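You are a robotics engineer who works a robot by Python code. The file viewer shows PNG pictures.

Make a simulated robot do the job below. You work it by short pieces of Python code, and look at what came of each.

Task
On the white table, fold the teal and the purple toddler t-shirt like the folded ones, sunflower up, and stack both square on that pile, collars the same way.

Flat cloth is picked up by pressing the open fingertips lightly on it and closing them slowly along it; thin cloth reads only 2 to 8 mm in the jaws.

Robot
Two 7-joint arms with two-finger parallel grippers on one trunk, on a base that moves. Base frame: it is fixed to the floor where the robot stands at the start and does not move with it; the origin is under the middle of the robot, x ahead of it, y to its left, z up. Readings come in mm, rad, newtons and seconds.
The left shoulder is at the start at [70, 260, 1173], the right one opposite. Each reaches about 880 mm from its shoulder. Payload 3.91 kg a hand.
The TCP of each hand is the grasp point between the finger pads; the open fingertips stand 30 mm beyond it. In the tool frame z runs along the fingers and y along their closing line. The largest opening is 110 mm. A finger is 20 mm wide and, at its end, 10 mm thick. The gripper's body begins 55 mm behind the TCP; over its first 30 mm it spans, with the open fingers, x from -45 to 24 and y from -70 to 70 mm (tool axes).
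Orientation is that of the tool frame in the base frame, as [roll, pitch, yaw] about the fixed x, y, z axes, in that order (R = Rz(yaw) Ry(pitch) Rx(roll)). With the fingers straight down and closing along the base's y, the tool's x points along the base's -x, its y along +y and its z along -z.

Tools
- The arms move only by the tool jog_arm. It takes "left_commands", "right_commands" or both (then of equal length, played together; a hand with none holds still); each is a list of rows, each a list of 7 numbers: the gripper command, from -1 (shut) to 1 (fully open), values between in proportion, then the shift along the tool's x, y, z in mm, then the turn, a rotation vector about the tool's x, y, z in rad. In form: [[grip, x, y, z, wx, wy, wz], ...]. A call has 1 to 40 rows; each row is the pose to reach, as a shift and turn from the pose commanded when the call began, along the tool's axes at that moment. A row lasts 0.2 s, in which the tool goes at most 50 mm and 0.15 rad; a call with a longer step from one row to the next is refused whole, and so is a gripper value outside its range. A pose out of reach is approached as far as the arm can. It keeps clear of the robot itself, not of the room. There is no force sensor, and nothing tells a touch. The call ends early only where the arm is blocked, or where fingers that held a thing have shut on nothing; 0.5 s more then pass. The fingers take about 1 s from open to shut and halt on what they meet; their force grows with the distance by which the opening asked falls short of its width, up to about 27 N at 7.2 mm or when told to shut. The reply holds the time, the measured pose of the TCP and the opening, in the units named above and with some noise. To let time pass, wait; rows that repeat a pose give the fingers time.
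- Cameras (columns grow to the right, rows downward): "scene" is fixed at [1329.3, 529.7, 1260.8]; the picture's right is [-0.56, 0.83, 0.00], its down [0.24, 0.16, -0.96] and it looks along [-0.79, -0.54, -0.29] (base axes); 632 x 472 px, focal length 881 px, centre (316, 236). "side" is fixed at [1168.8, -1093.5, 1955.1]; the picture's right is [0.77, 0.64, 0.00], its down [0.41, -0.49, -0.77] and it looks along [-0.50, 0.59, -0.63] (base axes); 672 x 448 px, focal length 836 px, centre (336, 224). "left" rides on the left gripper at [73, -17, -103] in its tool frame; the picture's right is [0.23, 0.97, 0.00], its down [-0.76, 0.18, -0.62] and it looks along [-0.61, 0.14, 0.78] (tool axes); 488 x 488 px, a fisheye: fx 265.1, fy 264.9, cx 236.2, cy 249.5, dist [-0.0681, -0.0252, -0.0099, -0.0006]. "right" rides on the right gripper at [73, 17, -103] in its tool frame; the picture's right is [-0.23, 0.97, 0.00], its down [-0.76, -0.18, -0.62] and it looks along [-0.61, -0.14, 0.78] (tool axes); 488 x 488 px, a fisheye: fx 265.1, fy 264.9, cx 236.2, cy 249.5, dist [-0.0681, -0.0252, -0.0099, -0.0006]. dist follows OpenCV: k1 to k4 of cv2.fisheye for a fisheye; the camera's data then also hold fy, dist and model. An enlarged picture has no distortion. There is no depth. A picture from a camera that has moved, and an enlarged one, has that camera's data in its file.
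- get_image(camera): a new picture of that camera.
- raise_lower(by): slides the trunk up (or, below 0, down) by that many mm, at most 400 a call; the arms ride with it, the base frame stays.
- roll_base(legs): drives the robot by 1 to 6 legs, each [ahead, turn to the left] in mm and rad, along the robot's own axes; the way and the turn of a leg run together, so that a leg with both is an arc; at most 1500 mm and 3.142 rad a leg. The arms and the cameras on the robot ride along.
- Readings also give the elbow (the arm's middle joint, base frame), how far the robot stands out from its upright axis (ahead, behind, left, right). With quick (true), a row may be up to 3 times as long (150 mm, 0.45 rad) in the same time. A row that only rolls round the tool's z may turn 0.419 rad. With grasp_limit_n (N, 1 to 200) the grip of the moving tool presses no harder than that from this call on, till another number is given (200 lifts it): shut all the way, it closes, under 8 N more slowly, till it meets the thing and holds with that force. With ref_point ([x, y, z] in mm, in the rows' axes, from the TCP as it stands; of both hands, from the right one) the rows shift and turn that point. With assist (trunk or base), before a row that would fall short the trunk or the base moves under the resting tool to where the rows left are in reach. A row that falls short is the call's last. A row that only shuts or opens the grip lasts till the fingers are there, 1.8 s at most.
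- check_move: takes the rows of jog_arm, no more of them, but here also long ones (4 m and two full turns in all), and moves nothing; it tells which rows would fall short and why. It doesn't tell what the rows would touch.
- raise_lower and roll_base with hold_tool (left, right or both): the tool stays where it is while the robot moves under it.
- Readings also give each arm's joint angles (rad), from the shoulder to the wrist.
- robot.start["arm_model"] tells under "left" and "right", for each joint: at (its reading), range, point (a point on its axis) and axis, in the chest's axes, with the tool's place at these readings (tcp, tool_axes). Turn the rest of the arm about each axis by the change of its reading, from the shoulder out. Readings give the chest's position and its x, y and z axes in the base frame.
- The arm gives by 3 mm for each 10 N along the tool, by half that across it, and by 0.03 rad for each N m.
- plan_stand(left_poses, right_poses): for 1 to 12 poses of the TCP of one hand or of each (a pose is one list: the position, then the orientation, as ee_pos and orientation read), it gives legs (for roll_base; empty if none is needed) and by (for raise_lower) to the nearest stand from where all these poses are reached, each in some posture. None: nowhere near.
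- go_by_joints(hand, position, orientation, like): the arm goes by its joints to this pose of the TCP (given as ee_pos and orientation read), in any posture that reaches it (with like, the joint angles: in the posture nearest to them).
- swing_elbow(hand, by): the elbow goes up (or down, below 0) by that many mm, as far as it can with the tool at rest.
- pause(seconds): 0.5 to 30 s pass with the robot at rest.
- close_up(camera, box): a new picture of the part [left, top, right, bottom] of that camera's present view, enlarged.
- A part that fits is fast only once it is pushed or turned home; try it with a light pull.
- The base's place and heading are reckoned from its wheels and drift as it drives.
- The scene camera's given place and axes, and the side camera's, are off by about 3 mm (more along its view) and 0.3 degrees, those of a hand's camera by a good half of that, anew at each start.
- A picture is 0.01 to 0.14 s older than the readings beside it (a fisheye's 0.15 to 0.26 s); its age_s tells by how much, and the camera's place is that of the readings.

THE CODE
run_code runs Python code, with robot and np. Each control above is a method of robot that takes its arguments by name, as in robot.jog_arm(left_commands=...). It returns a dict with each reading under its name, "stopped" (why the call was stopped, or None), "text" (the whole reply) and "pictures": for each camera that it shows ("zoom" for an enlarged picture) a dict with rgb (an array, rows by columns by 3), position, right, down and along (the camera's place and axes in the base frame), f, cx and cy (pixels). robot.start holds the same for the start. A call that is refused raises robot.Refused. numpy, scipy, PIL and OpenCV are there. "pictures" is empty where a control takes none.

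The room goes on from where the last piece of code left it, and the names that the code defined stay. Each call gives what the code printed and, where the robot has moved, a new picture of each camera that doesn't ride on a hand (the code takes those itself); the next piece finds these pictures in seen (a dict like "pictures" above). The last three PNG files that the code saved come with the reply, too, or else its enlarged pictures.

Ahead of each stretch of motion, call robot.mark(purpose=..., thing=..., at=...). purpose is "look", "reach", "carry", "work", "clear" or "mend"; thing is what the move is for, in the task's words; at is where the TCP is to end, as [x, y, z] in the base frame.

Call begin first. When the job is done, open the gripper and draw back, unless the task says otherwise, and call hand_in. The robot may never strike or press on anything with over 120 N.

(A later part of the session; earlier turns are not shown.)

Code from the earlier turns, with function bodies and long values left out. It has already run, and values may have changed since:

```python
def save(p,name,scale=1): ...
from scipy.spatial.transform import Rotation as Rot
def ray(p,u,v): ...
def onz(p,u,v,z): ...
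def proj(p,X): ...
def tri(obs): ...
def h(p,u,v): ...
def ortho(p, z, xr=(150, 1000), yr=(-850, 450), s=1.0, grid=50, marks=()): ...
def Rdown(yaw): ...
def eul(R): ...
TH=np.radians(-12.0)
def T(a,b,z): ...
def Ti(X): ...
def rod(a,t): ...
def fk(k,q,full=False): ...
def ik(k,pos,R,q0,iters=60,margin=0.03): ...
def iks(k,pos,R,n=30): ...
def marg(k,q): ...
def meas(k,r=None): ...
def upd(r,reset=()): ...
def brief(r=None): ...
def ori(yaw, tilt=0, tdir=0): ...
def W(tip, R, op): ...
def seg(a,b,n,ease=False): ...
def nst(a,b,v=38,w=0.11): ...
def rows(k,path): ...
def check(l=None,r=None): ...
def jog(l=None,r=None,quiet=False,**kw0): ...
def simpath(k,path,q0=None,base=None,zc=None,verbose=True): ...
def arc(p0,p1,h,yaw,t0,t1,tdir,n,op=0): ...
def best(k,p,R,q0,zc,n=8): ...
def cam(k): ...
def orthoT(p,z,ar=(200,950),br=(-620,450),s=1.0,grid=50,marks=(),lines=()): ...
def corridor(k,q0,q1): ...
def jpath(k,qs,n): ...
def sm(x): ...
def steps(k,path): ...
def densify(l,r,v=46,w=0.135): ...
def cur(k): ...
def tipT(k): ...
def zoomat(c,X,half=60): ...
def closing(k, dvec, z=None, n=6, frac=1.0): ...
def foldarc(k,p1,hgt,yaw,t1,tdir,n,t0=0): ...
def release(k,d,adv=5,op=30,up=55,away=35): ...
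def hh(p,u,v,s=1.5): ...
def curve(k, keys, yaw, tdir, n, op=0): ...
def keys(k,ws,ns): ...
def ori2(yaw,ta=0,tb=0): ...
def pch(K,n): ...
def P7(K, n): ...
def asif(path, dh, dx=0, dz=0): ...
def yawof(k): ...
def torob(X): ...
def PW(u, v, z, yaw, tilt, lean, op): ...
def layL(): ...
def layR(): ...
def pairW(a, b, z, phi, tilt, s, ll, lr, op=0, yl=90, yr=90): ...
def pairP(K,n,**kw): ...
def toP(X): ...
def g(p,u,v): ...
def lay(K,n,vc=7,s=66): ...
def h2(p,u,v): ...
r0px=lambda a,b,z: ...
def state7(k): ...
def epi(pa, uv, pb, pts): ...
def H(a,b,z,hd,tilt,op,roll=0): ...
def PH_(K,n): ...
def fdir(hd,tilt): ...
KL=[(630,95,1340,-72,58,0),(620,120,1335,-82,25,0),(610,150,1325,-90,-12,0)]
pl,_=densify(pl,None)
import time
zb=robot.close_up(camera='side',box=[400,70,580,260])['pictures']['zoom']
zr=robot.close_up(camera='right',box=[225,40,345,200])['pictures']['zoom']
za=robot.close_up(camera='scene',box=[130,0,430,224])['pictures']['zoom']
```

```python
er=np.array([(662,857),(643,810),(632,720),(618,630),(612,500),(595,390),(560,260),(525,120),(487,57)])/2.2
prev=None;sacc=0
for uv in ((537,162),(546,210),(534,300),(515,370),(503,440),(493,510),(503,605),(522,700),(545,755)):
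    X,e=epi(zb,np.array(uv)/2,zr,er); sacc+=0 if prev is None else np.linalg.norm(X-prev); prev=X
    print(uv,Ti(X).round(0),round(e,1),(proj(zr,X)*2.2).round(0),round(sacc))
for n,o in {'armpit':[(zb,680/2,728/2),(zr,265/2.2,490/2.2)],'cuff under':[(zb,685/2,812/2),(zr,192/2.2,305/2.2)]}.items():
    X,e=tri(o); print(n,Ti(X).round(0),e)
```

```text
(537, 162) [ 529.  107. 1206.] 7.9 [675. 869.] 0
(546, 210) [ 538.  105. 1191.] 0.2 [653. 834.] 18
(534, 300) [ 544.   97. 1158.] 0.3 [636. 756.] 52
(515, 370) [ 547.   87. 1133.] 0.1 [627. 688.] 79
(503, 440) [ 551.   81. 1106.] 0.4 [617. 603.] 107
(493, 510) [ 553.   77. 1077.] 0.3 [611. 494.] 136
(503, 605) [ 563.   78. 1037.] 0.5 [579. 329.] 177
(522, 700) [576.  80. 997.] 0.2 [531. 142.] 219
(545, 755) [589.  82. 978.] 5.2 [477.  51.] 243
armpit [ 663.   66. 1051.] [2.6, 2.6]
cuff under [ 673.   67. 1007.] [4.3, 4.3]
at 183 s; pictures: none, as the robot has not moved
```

```python
endl=W((620,115,1325),ori(-35,-12,-35),0)
pl=seg(cur('left'),endl,16,True)
sp=np.array([620,115,1100])+Rot.from_euler('z',np.radians(55)).apply([-59,-70,0]); print(sp)
f=fdir(48,80); endr=H(*(sp-115*f),48,80,80); grr=H(*(sp+25*f),48,80,80)
pr=seg(cur('right'),endr,16,True)
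if 'every row' in check(pl+pl[-1:],pr+[grr]):
    robot.mark(purpose='reach',thing='purple t-shirt',at=[float(x) for x in grr[0]])
    jog(pl,pr); time.sleep(4)
    zb=robot.close_up(camera='side',box=[380,70,600,260])['pictures']['zoom']; save(zb,'z2.png',1.8)
    zr=robot.close_up(camera='right',box=[130,130,370,310])['pictures']['zoom']; save(zr,'z1.png',2)
    za=robot.close_up(camera='scene',box=[60,0,400,254])['pictures']['zoom']; save(za,'z3.png',1.6)
```

```text
[ 643.5    26.52 1100.  ]
right hand would fall short: row 10, 11, 12, 13, 14, 15, 16 (row 10: joint 4 at its end (1 is at the shoulder); short by 8.0 mm and 0.017 rad; another posture of the arm reaches the last pose; with assist the robot looks for a place from which the rows are in reach)
at 183 s; pictures: scene, side
```

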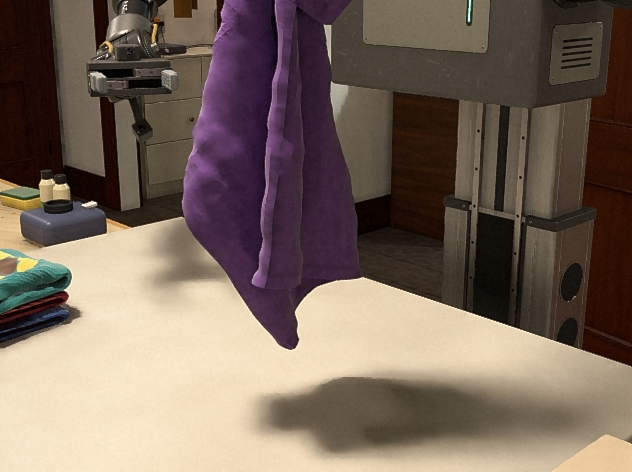

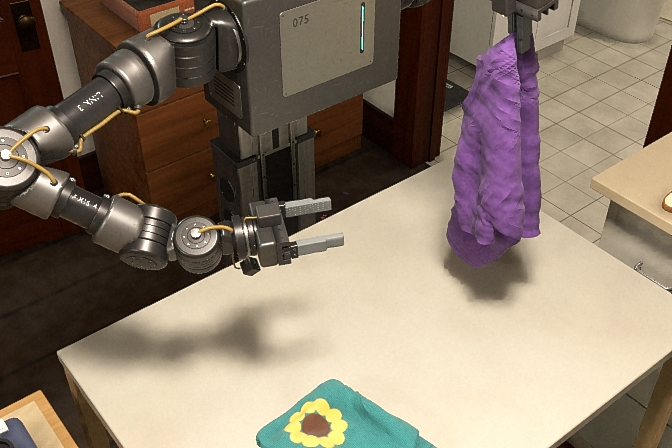

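```python
robot.mark(purpose='reach',thing='purple t-shirt',at=[float(x) for x in grr[0]])
r=robot.raise_lower(by=110,hold_tool='both'); upd(r); 
r=robot.roll_base(legs=[[-105,0]],hold_tool='both'); upd(r); brief(); upd(r,('left','right'))
endl=W((610,115,1325),ori(-35,-12,-35),0)
pl=seg(cur('left'),endl,16,True)
sp=np.array([610,115,1100])+Rot.from_euler('z',np.radians(55)).apply([-59,-70,0]); print(sp)
f=fdir(48,80); endr=H(*(sp-115*f),48,80,80); grr=H(*(sp+25*f),48,80,80)
pr=seg(cur('right'),endr,16,True)
if 'every row' in check(pl+pl[-1:],pr+[grr]):
    jog(pl,pr); time.sleep(4)
    zb=robot.close_up(camera='side',box=[380,70,600,260])['pictures']['zoom']; save(zb,'z2.png',1.8)
    zr=robot.close_up(camera='right',box=[130,130,370,310])['pictures']['zoom']; save(zr,'z1.png',2)
    za=robot.close_up(camera='scene',box=[60,0,400,254])['pictures']['zoom']; save(za,'z3.png',1.6)
```

```text
t=188.4 stopped=None
 left tip(T)=[ 609.4  146.9 1325.6] err=[-1.4 -2.9  0.6] open=2.9 q=[ 2.36 -0.12 -2.43  1.28 -1.19  0.94  1.15]
 right tip(T)=[ 569.6 -192.2 1120. ] err=[-0.9 -2.   0. ] open=80.2 q=[ 1.18  1.03 -2.07  1.71  0.68  0.52  1.24]
 base [38.4, 21.4, -0.221] chest [36.8, 20.9, 1389.6]
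[ 633.5    26.52 1100.  ]
left hand would fall short: row 13, 14, 15, 16, 17 (row 13: joint 3, 5 at its end (1 is at the shoulder); short by 3.0 mm and 0.052 rad; no clear posture reaches the last pose from here; it does with the base 100.0 mm ahead and 0.0 to the left; it does with the tool turned by [-0.175, 0.192, 0.052] rad about the base axes; with assist the robot looks for a place from which the rows are in reach)
at 188 s; pictures: scene, side
```

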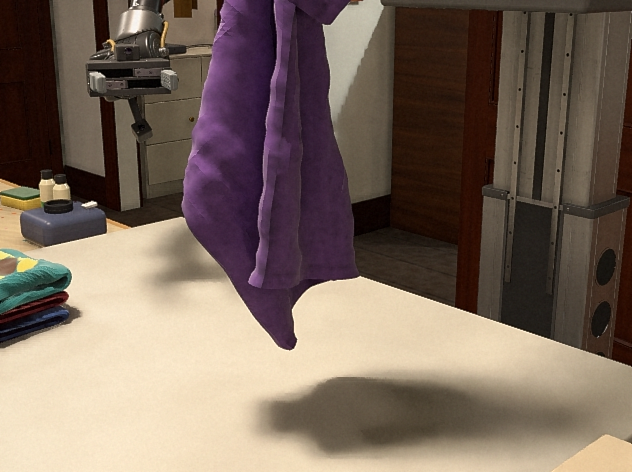

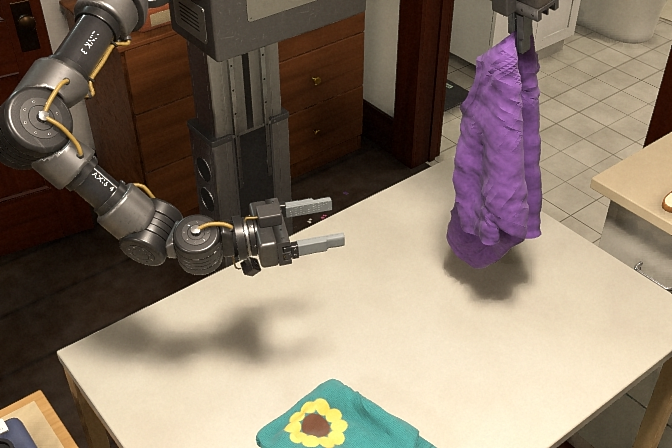

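```python
endl=W((575,135,1320),ori(-35,-8,-35),0)
pl=seg(cur('left'),endl,16,True)
sp=np.array([575,135,1095])+Rot.from_euler('z',np.radians(55)).apply([-59,-70,0]); print(sp)
f=fdir(48,80); endr=H(*(sp-115*f),48,80,80); grr=H(*(sp+25*f),48,80,80)
pr=seg(cur('right'),endr,16,True)
if 'every row' in check(pl+pl[-1:],pr+[grr]):
    jog(pl,pr); time.sleep(4)
    zb=robot.close_up(camera='side',box=[360,70,580,260])['pictures']['zoom']; save(zb,'z2.png',1.8)
    zr=robot.close_up(camera='right',box=[130,130,370,310])['pictures']['zoom']; save(zr,'z1.png',2)
    za=robot.close_up(camera='scene',box=[90,0,430,254])['pictures']['zoom']; save(za,'z3.png',1.6)
```

```text
[ 598.5    46.52 1095.  ]
every row is in reach
t=192.7 stopped=None
 left tip(T)=[ 575.8  135.4 1319.9] err=[ 0.9  0.2 -0.1] open=2.9 q=[ 2.33 -0.01 -2.27  1.34 -1.26  0.97  2.12]
 right tip(T)=[ 523.   -36.5 1114.7] err=[ 0.4  1.2 -0.2] open=80.2 q=[ 1.09  0.78 -2.03  2.22  0.7  -0.48  0.82]
 base [38.4, 21.4, -0.221] chest [37.7, 21.5, 1389.2]
at 195 s; pictures: scene, side, z2.png, z1.png, z3.png
```

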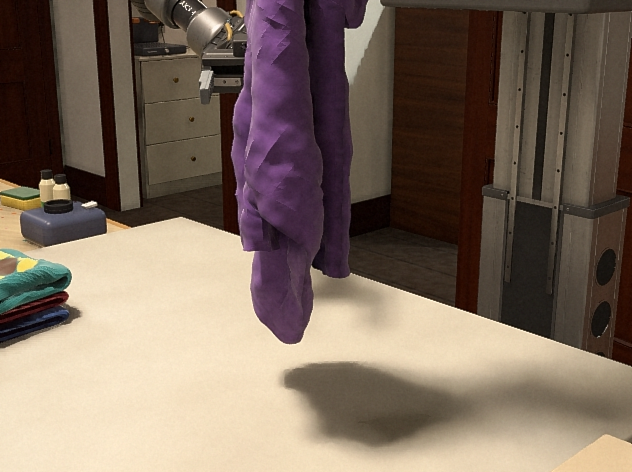

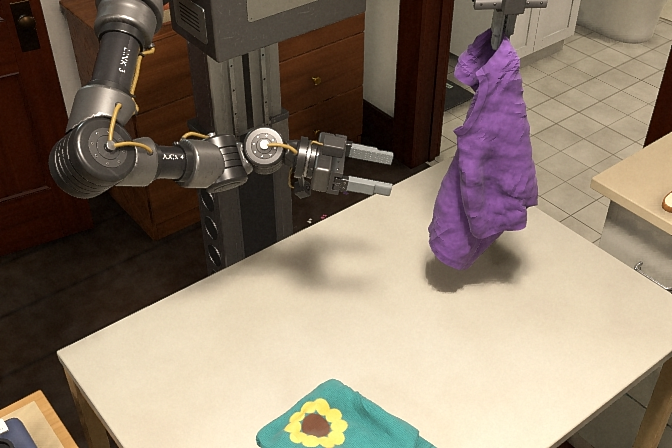

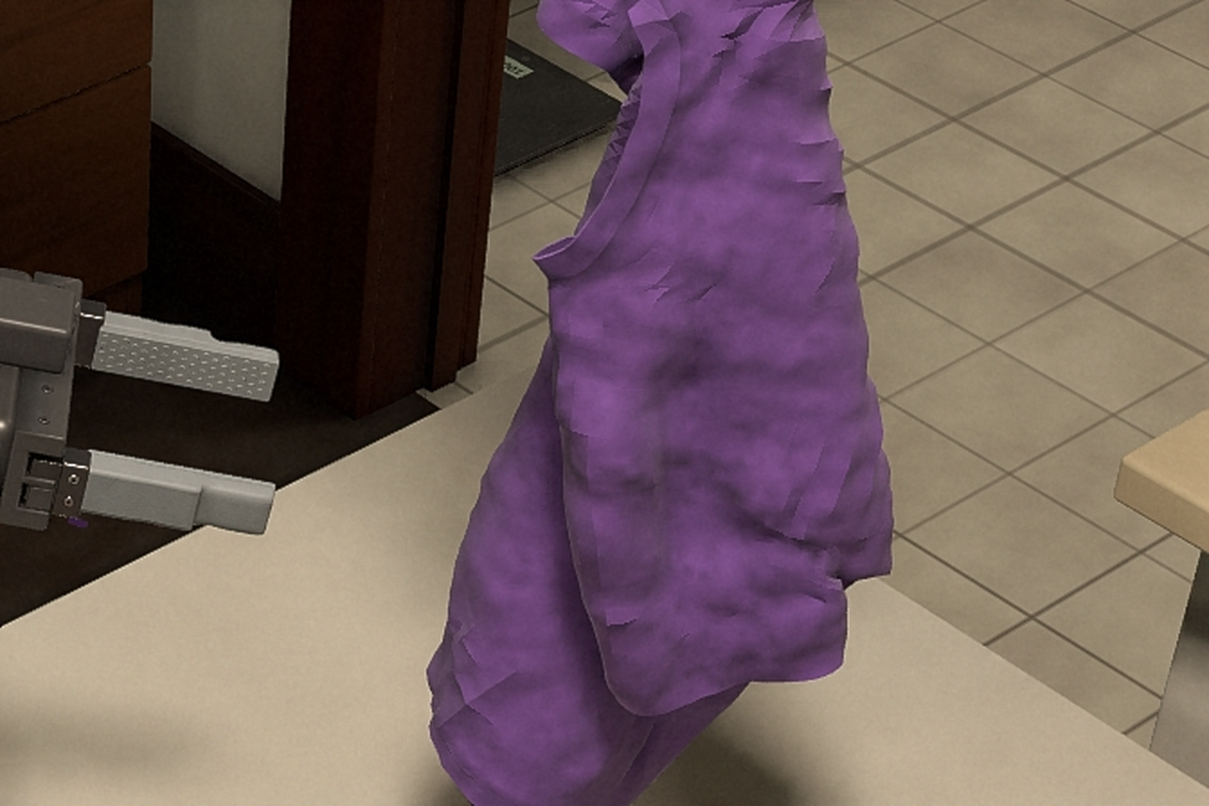

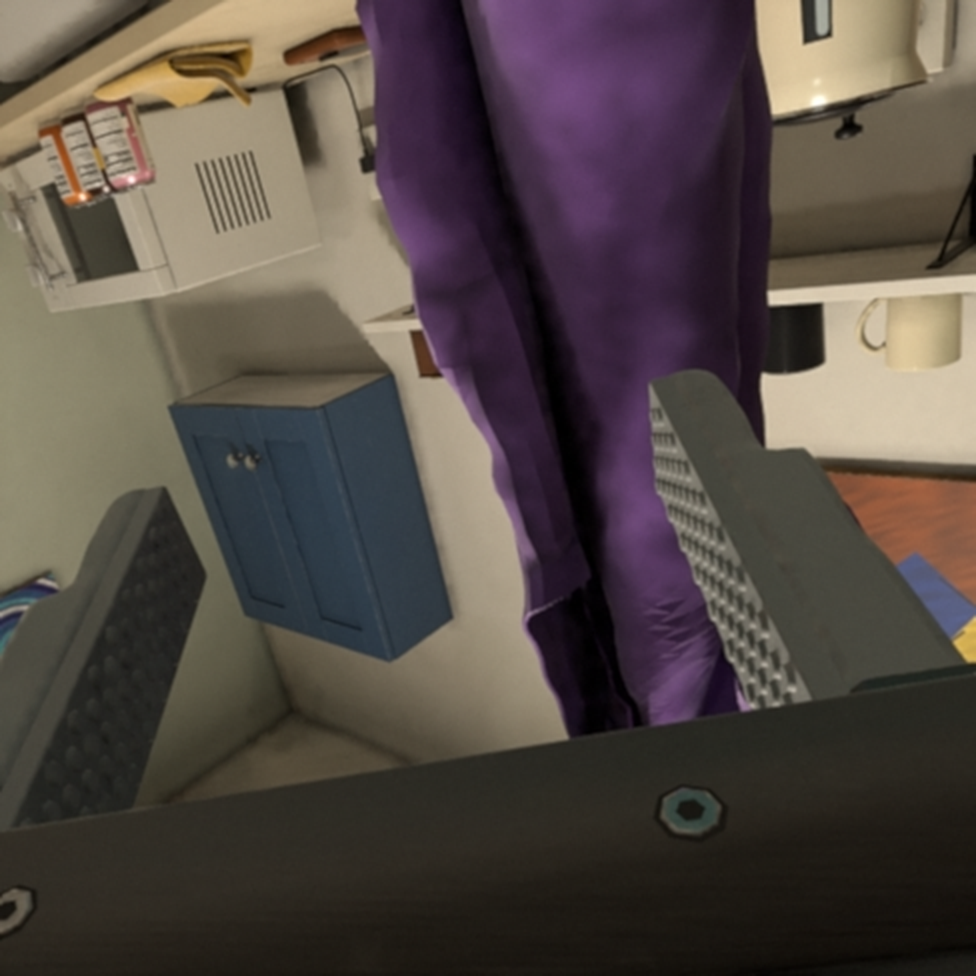

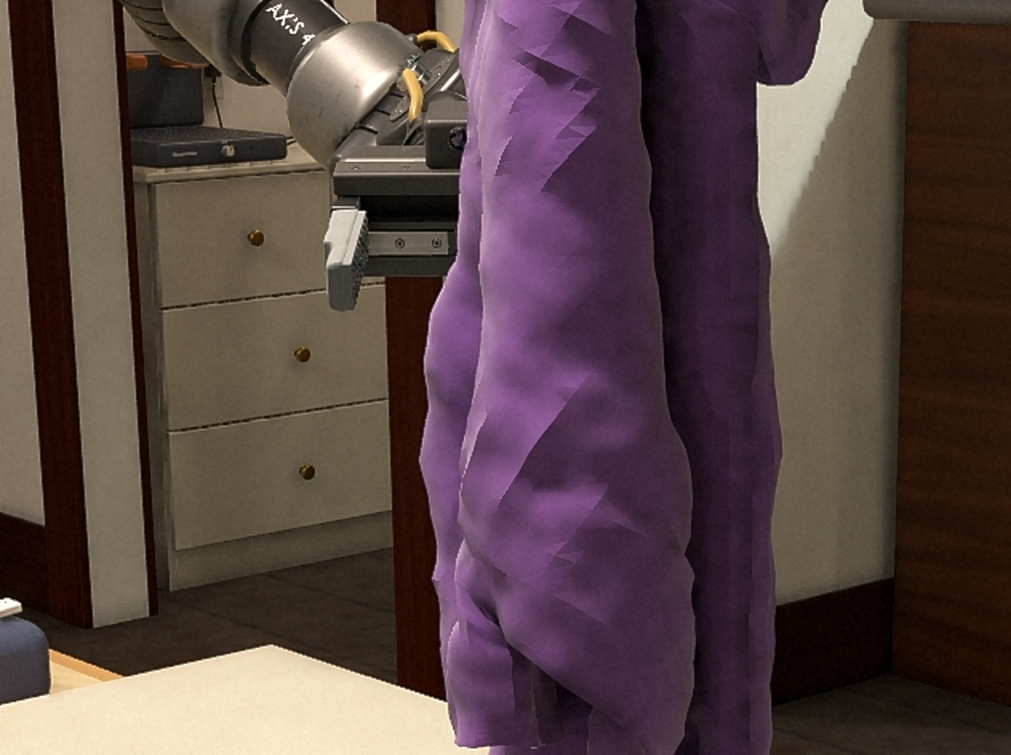

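```python
time.sleep(3)
zb=robot.close_up(camera='side',box=[360,70,580,260])['pictures']['zoom']; save(zb,'z2.png',1.8)
zr=robot.close_up(camera='right',box=[130,90,370,330])['pictures']['zoom']; save(zr,'z1.png',2)
```

```text
at 195 s; pictures: z2.png, z1.png
```

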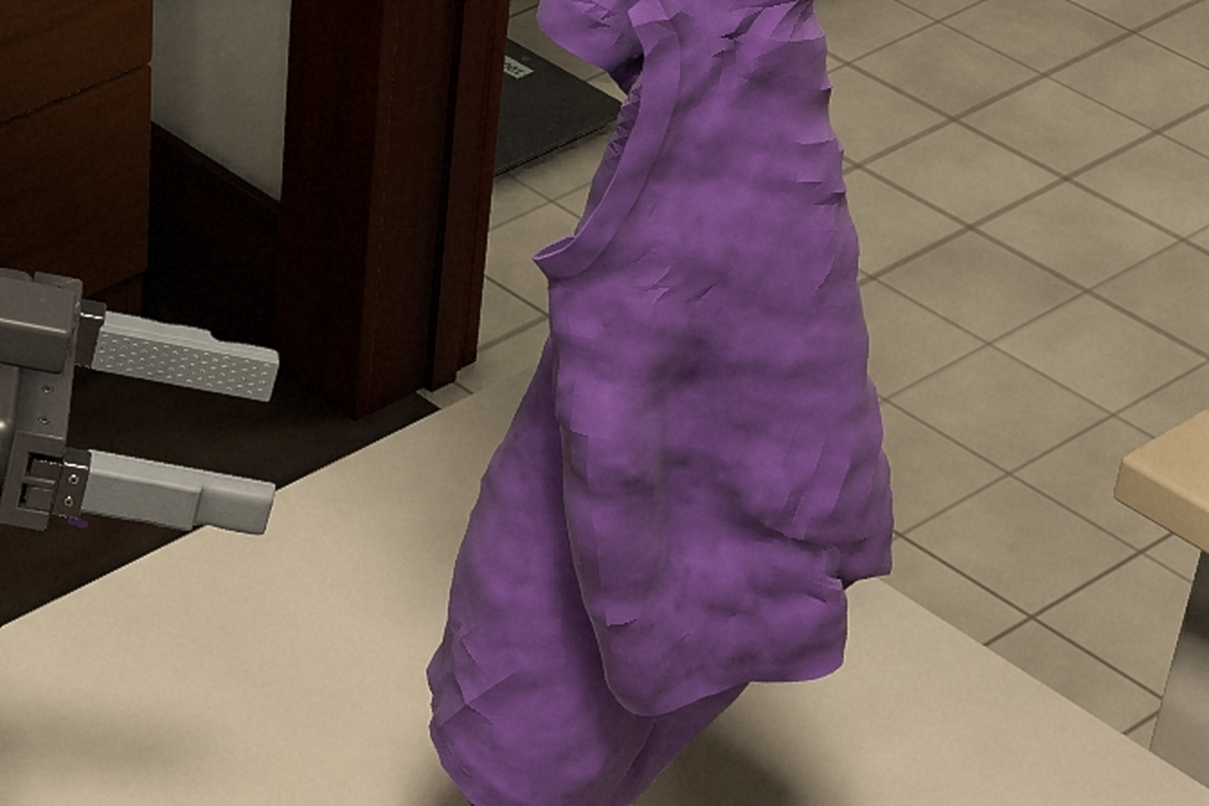

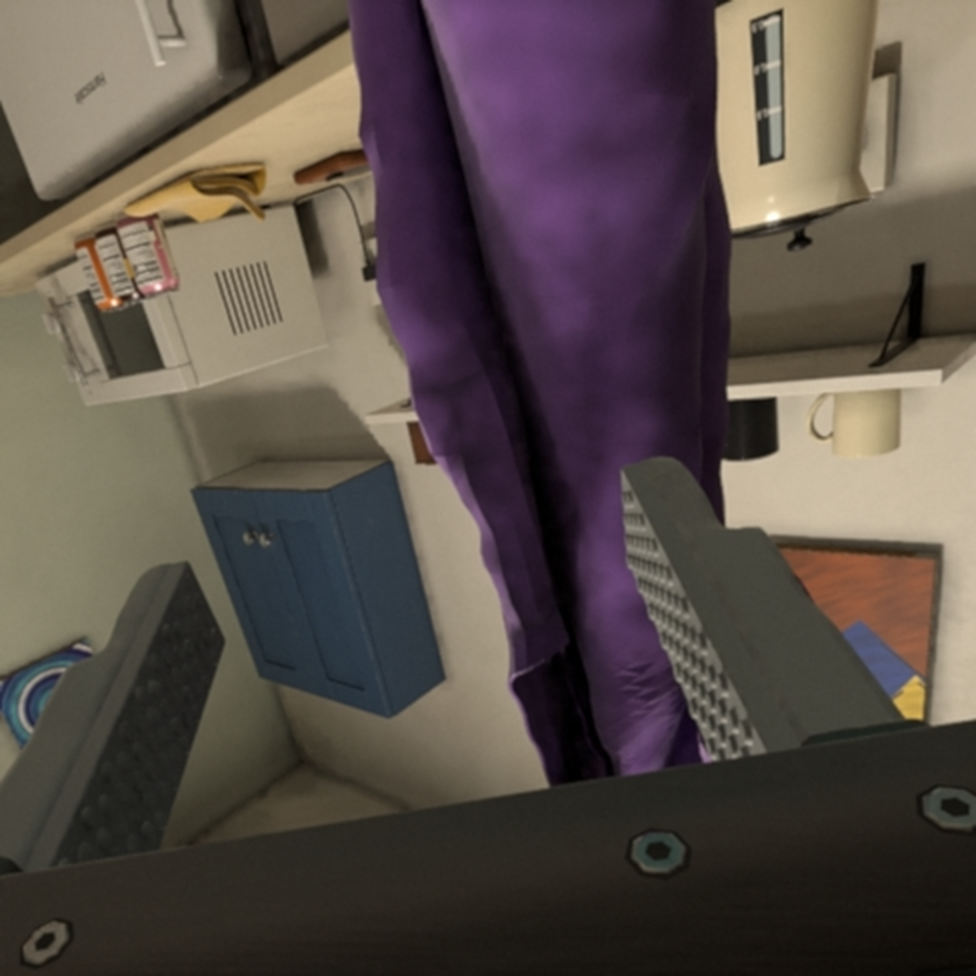

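```python
mid=np.array([(535,668),(527,600),(497,500),(462,400),(432,300),(410,150),(388,0)])/2
lft=np.array([(512,670),(498,590),(462,490),(412,390),(382,290),(362,130),(350,0)])/2
rgt=np.array([(567,635),(548,560),(520,470),(497,380),(475,290),(450,150),(420,0)])/2
nose=np.array([(650,680),(620,560),(605,400),(595,250),(580,50)])/2
tp=tipT('right'); fh=fdir(48,90); lh=np.array([-fh[1],fh[0],0])
def rel(X): d=Ti(X)-tp; return np.array([d@fh,d@lh,Ti(X)[2]]).round(0)
prev=None;sacc=0
for uv in ((533,258),(549,280),(551,340),(556,400),(563,470),(570,540),(590,620)):
    X,e=epi(zb,np.array(uv)/1.8,zr,mid); sacc+=0 if prev is None else np.linalg.norm(X-prev); prev=X
    print(uv,Ti(X).round(0),round(sacc),rel(X),rel(epi(zb,np.array(uv)/1.8,zr,lft)[0]),rel(epi(zb,np.array(uv)/1.8,zr,rgt)[0]),(proj(zr,X)*2).round(0))
for uv in ((548,345),(520,405),(485,475),(460,550)):
    X,e=epi(zb,np.array(uv)/1.8,zr,nose); print('nose',rel(X),round(e,1))
```

```text
(533, 258) [ 572.   47. 1198.] 0 [  95.   20. 1198.] [  95.   15. 1202.] [  97.   33. 1190.] [539. 674.]
(549, 280) [ 577.   52. 1188.] 12 [ 102.   20. 1188.] [ 101.   11. 1194.] [ 103.   31. 1181.] [532. 640.]
(551, 340) [ 579.   54. 1161.] 40 [ 106.   19. 1161.] [ 105.   11. 1166.] [ 107.   29. 1154.] [516. 562.]
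(556, 400) [ 585.   55. 1134.] 67 [ 110.   16. 1134.] [ 109.    7. 1140.] [ 111.   25. 1128.] [491. 484.]
(563, 470) [ 592.   56. 1103.] 99 [ 115.   11. 1103.] [ 114.   -0. 1112.] [ 117.   23. 1095.] [458. 385.]
(570, 540) [ 597.   58. 1070.] 133 [ 121.    9. 1070.] [ 120.   -5. 1080.] [ 123.   22. 1060.] [427. 268.]
(590, 620) [ 604.   69. 1027.] 178 [ 134.   11. 1027.] [ 132.   -3. 1038.] [ 135.   21. 1019.] [402. 100.]
nose [ 108.   54. 1135.] 0.5
nose [  99.   53. 1105.] 0.4
nose [  88.   53. 1068.] 0.7
nose [  80.   49. 1032.] 12.1
at 195 s; pictures: none, as the robot has not moved
```

```python
def at(fw,lat,z): p=tp+fw*fh+lat*lh; p[2]=z; return p
pr=keys('right',[H(*at(80,6,1103),48,80,38),H(*at(118,7,1096),48,80,38),H(*at(143,9,1092),48,80,38)],[4,3,2])
if 'every row' in check(r=pr):
    jog(r=pr)
    zr=robot.close_up(camera='right',box=[150,110,330,290])['pictures']['zoom']; save(zr,'z1.png',1.8)
    zb=robot.close_up(camera='side',box=[360,70,580,260])['pictures']['zoom']; save(zb,'z2.png',1.6)
```

```text
every row is in reach
t=196.9 stopped=None
 left tip(T)=[ 575.9  135.2 1319.9] err=[ 0.9 -0.1 -0.1] open=2.9 q=[ 2.32 -0.01 -2.27  1.34 -1.26  0.97  2.12]
 right tip(T)=[ 612.4   74.8 1091.8] err=[ 0.6  0.1 -0.2] open=37.9 q=[ 1.14  0.43 -1.95  1.81  0.55 -0.51  1.09]
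 base [38.4, 21.4, -0.221] chest [37.6, 21.1, 1389.3]
at 197 s; pictures: scene, side, z1.png, z2.png
```

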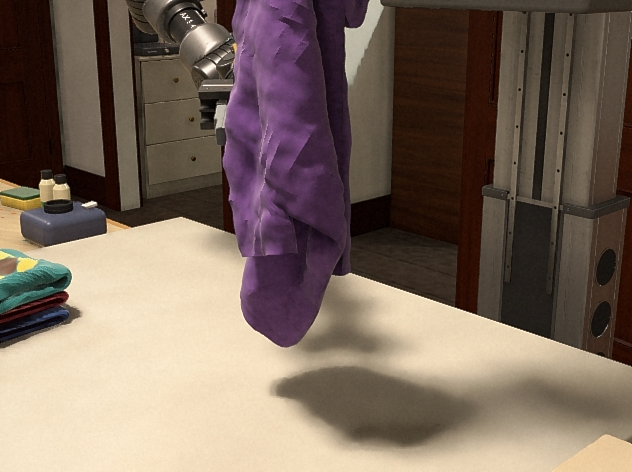

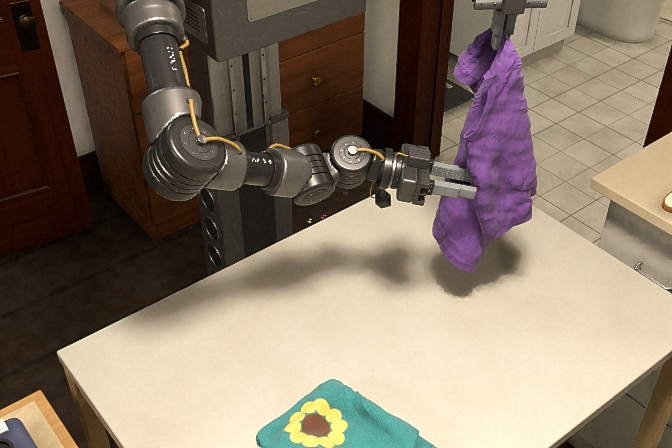

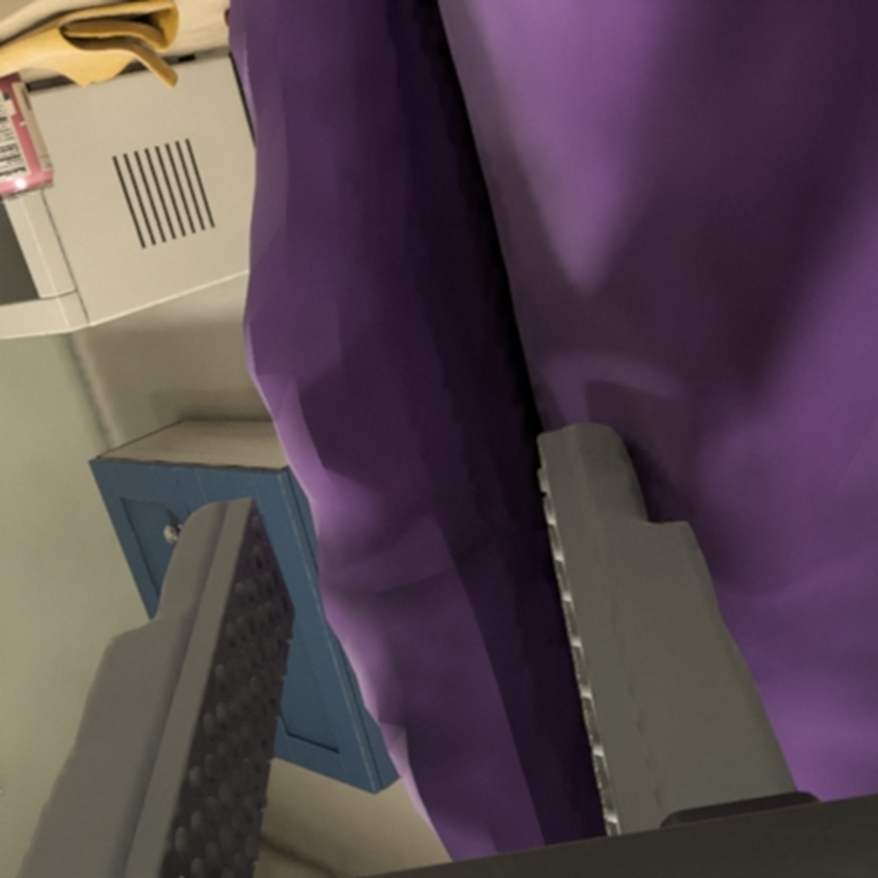

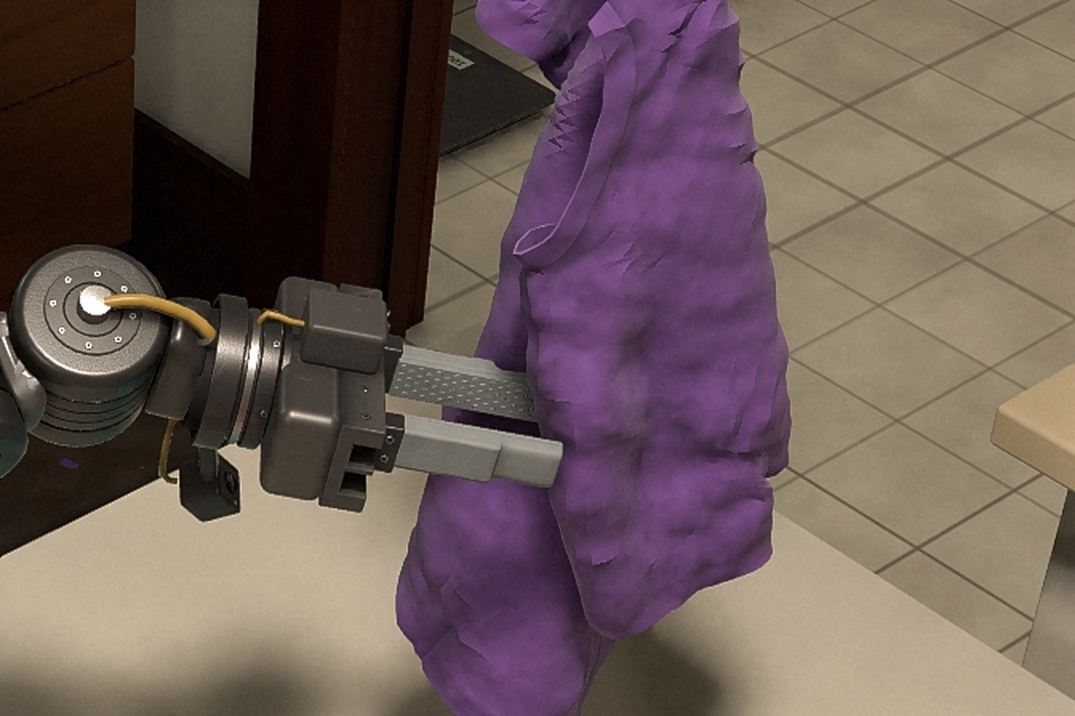

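```python
pr=keys('right',[H(*at(143,3,1092),48,80,30),H(*at(143,3,1092),48,80,30),H(*at(160,3,1089),48,80,30),H(*at(160,3,1089),48,80,30)],[1,1,3,1])
jog(r=pr)
zr=robot.close_up(camera='right',box=[150,110,330,290])['pictures']['zoom']; save(zr,'z1.png',1.6)
zb=robot.close_up(camera='side',box=[400,120,560,240])['pictures']['zoom']; save(zb,'z2.png',1.6)
```

```text
t=201.1 stopped=None
 left tip(T)=[ 575.7  134.9 1320. ] err=[ 0.6 -0.3 -0. ] open=2.9 q=[ 2.32 -0.01 -2.27  1.34 -1.26  0.97  2.12]
 right tip(T)=[ 628.5   83.1 1089.1] err=[ 0.9 -0.3  0.1] open=30.0 q=[ 1.16  0.4  -1.95  1.74  0.53 -0.49  1.14]
 base [38.4, 21.4, -0.221] chest [37.3, 20.9, 1389.8]
at 201 s; pictures: scene, side, z1.png, z2.png
```

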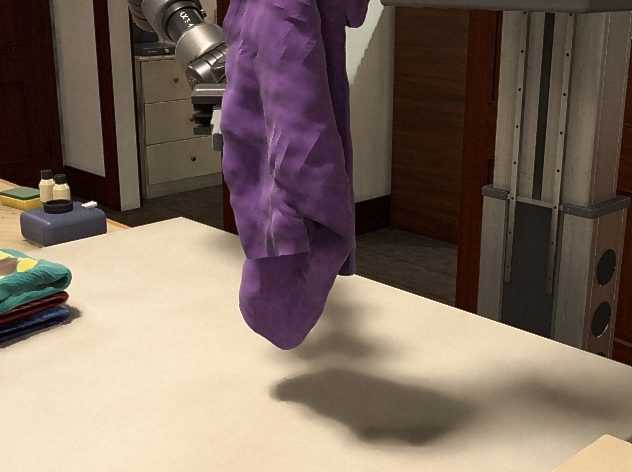

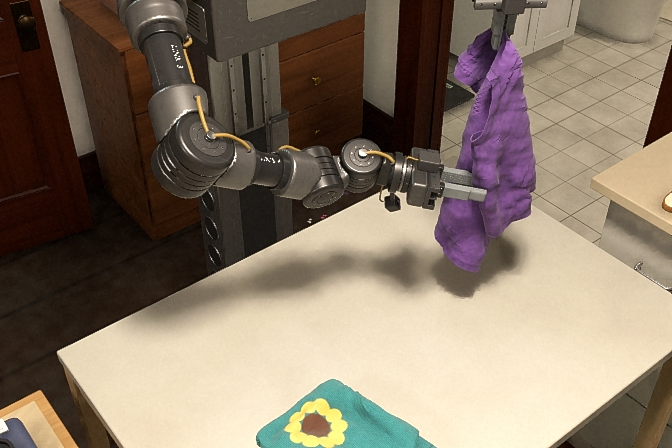

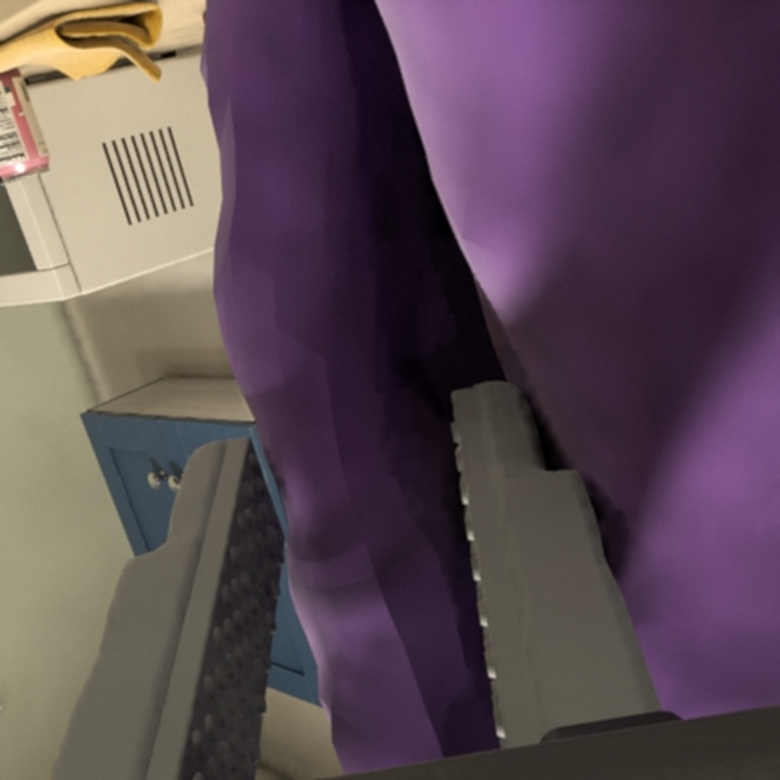

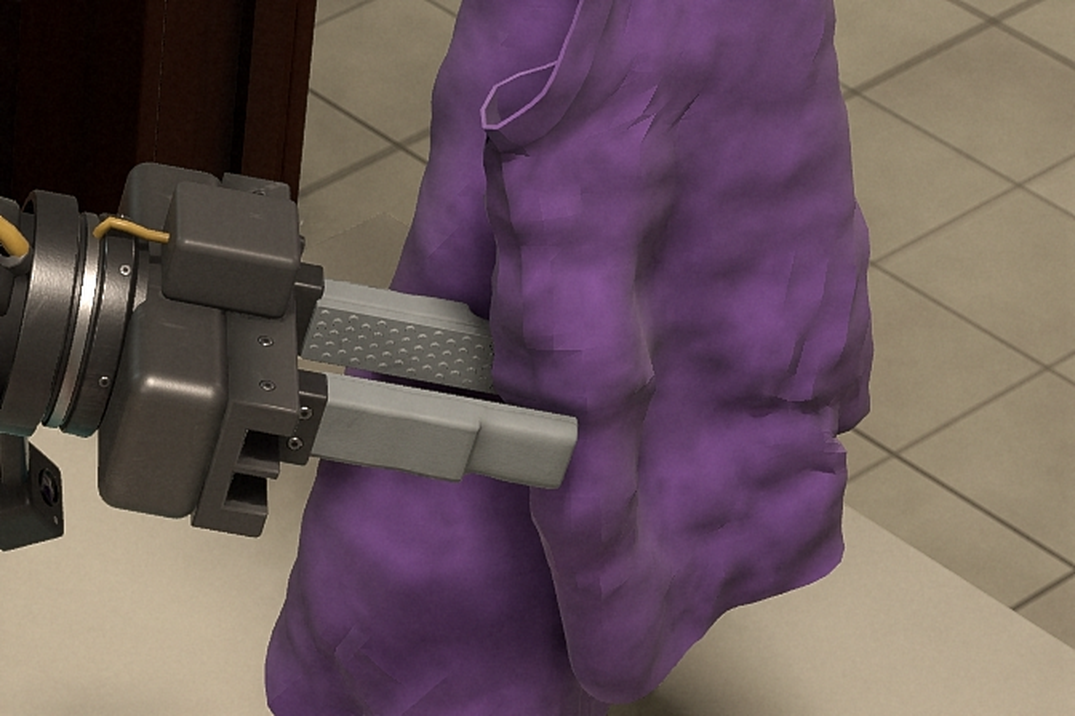

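```python
w=cur('right'); jog(r=seg(w,(w[0],w[1],0.),2)+[(w[0],w[1],0.)]*2)
eL,eR=pairW(620,60,1300,0,25,130,0,0,yl=-90,yr=90)
N=20; pl=seg(cur('left'),eL,N,True); rr=seg(cur('right'),eR,N,True)
tipof=lambda w: Ti(w[0]+30*w[1][:,2])
d0=tipT('right')-tipT('left'); d1=tipof(eR)-tipof(eL); pr=[]
for i in range(N):
    s=(i+1)/N; s=0.5*s+0.5*(0.5-0.5*np.cos(np.pi*s)); d=d0*(1-s)+d1*s; d*=(np.linalg.norm(d0)*(1-s)+np.linalg.norm(d1)*s)/np.linalg.norm(d)
    pr.append(W(tipof(pl[i])+d,rr[i][1],0))
pl,pr=densify(pl,pr)
if 'every row' in check(pl,pr):
    robot.mark(purpose='work',thing='purple t-shirt',at=[float(x) for x in eR[0]])
    jog(pl,pr); time.sleep(2)
    zb=robot.close_up(camera='side',box=[290,20,600,290])['pictures']['zoom']; save(zb,'z2.png',1.8)
    za=robot.close_up(camera='scene',box=[20,0,480,344])['pictures']['zoom']; save(za,'z3.png',1.6)
```

```text
t=203.9 stopped=None
 left tip(T)=[ 575.8  135.  1319.9] err=[ 0.8 -0.2 -0.1] open=2.9 q=[ 2.32 -0.01 -2.27  1.34 -1.26  0.97  2.12]
 right tip(T)=[ 628.2   83.9 1088.6] err=[ 0.8  0.5 -0.4] open=2.5 q=[ 1.16  0.39 -1.95  1.74  0.53 -0.49  1.13]
 base [38.4, 21.4, -0.221] chest [37.5, 20.9, 1389.8]
every row is in reach
t=208.6 stopped=None
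 left tip(T)=[ 621.1  190.1 1299.7] err=[ 1.2 -0.2 -0.2] open=2.9 q=[ 2.37  0.32 -2.18  1.87 -1.01  0.19  1.51]
 right tip(T)=[ 621.1  -70.3 1299.5] err=[ 1.  -0.6 -0.5] open=2.5 q=[ 2.31  0.17 -2.09  1.77 -1.06  0.21  1.58]
 base [38.4, 21.4, -0.221] chest [37.8, 20.8, 1390.1]
at 210 s; pictures: scene, side, z2.png, z3.png
```

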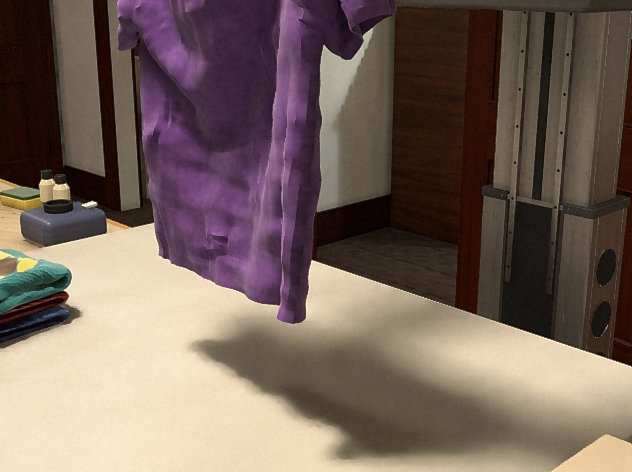

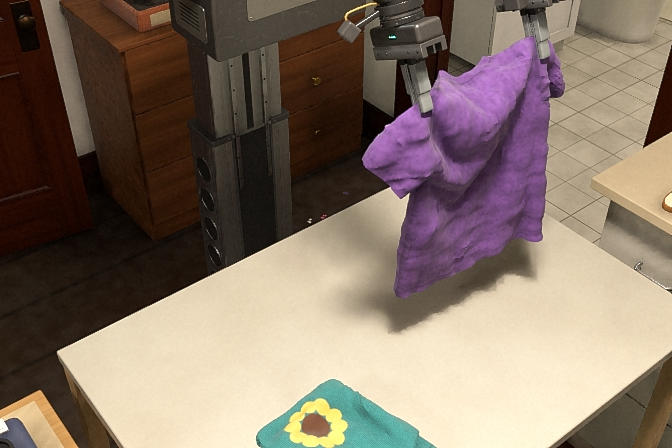

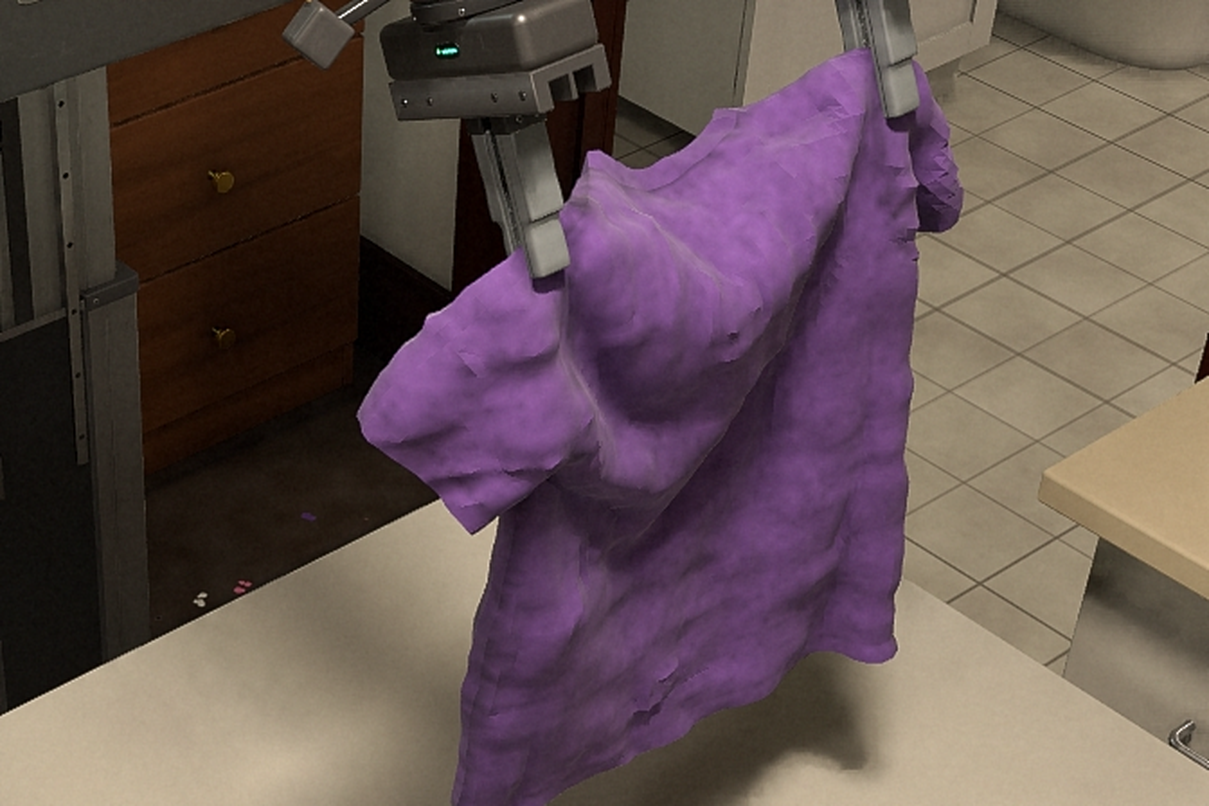

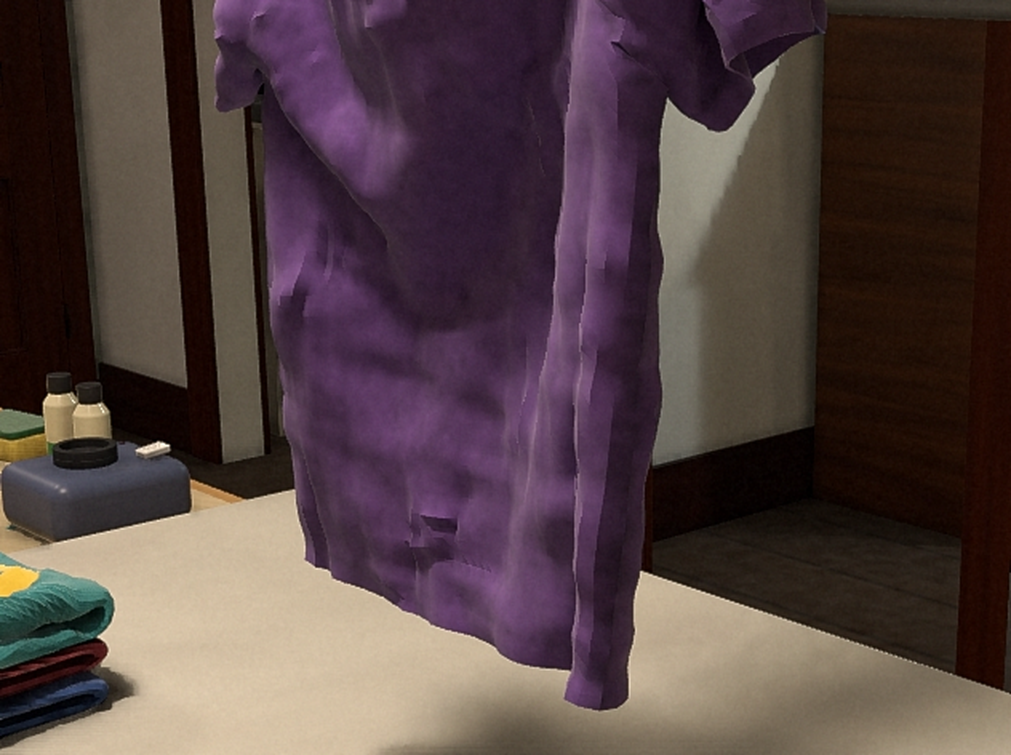

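```python
eL,eR=pairW(640,60,1295,0,28,143,3,3,yl=-90,yr=90)
pl,pr=seg(cur('left'),eL,5,True),seg(cur('right'),eR,5,True)
jog(pl,pr); time.sleep(2)
zb=robot.close_up(camera='side',box=[280,30,660,330])['pictures']['zoom']; save(zb,'z2.png',1.8)
save(cam('left'),'l.png',1.8); save(cam('right'),'r.png',1.8)
```

```text
t=211.1 stopped=None
 left tip(T)=[ 639.9  203.3 1294.6] err=[-0.1  0.2 -0.5] open=2.9 q=[ 2.34  0.39 -2.2   1.88 -0.96  0.1   1.44]
 right tip(T)=[ 640.6  -83.4 1294.8] err=[ 0.5 -0.3 -0.3] open=2.5 q=[ 2.28  0.24 -2.1   1.78 -1.01  0.12  1.52]
 base [38.4, 21.4, -0.221] chest [37.4, 21.2, 1390.1]
at 213 s; pictures: scene, side, z2.png, l.png, r.png
```

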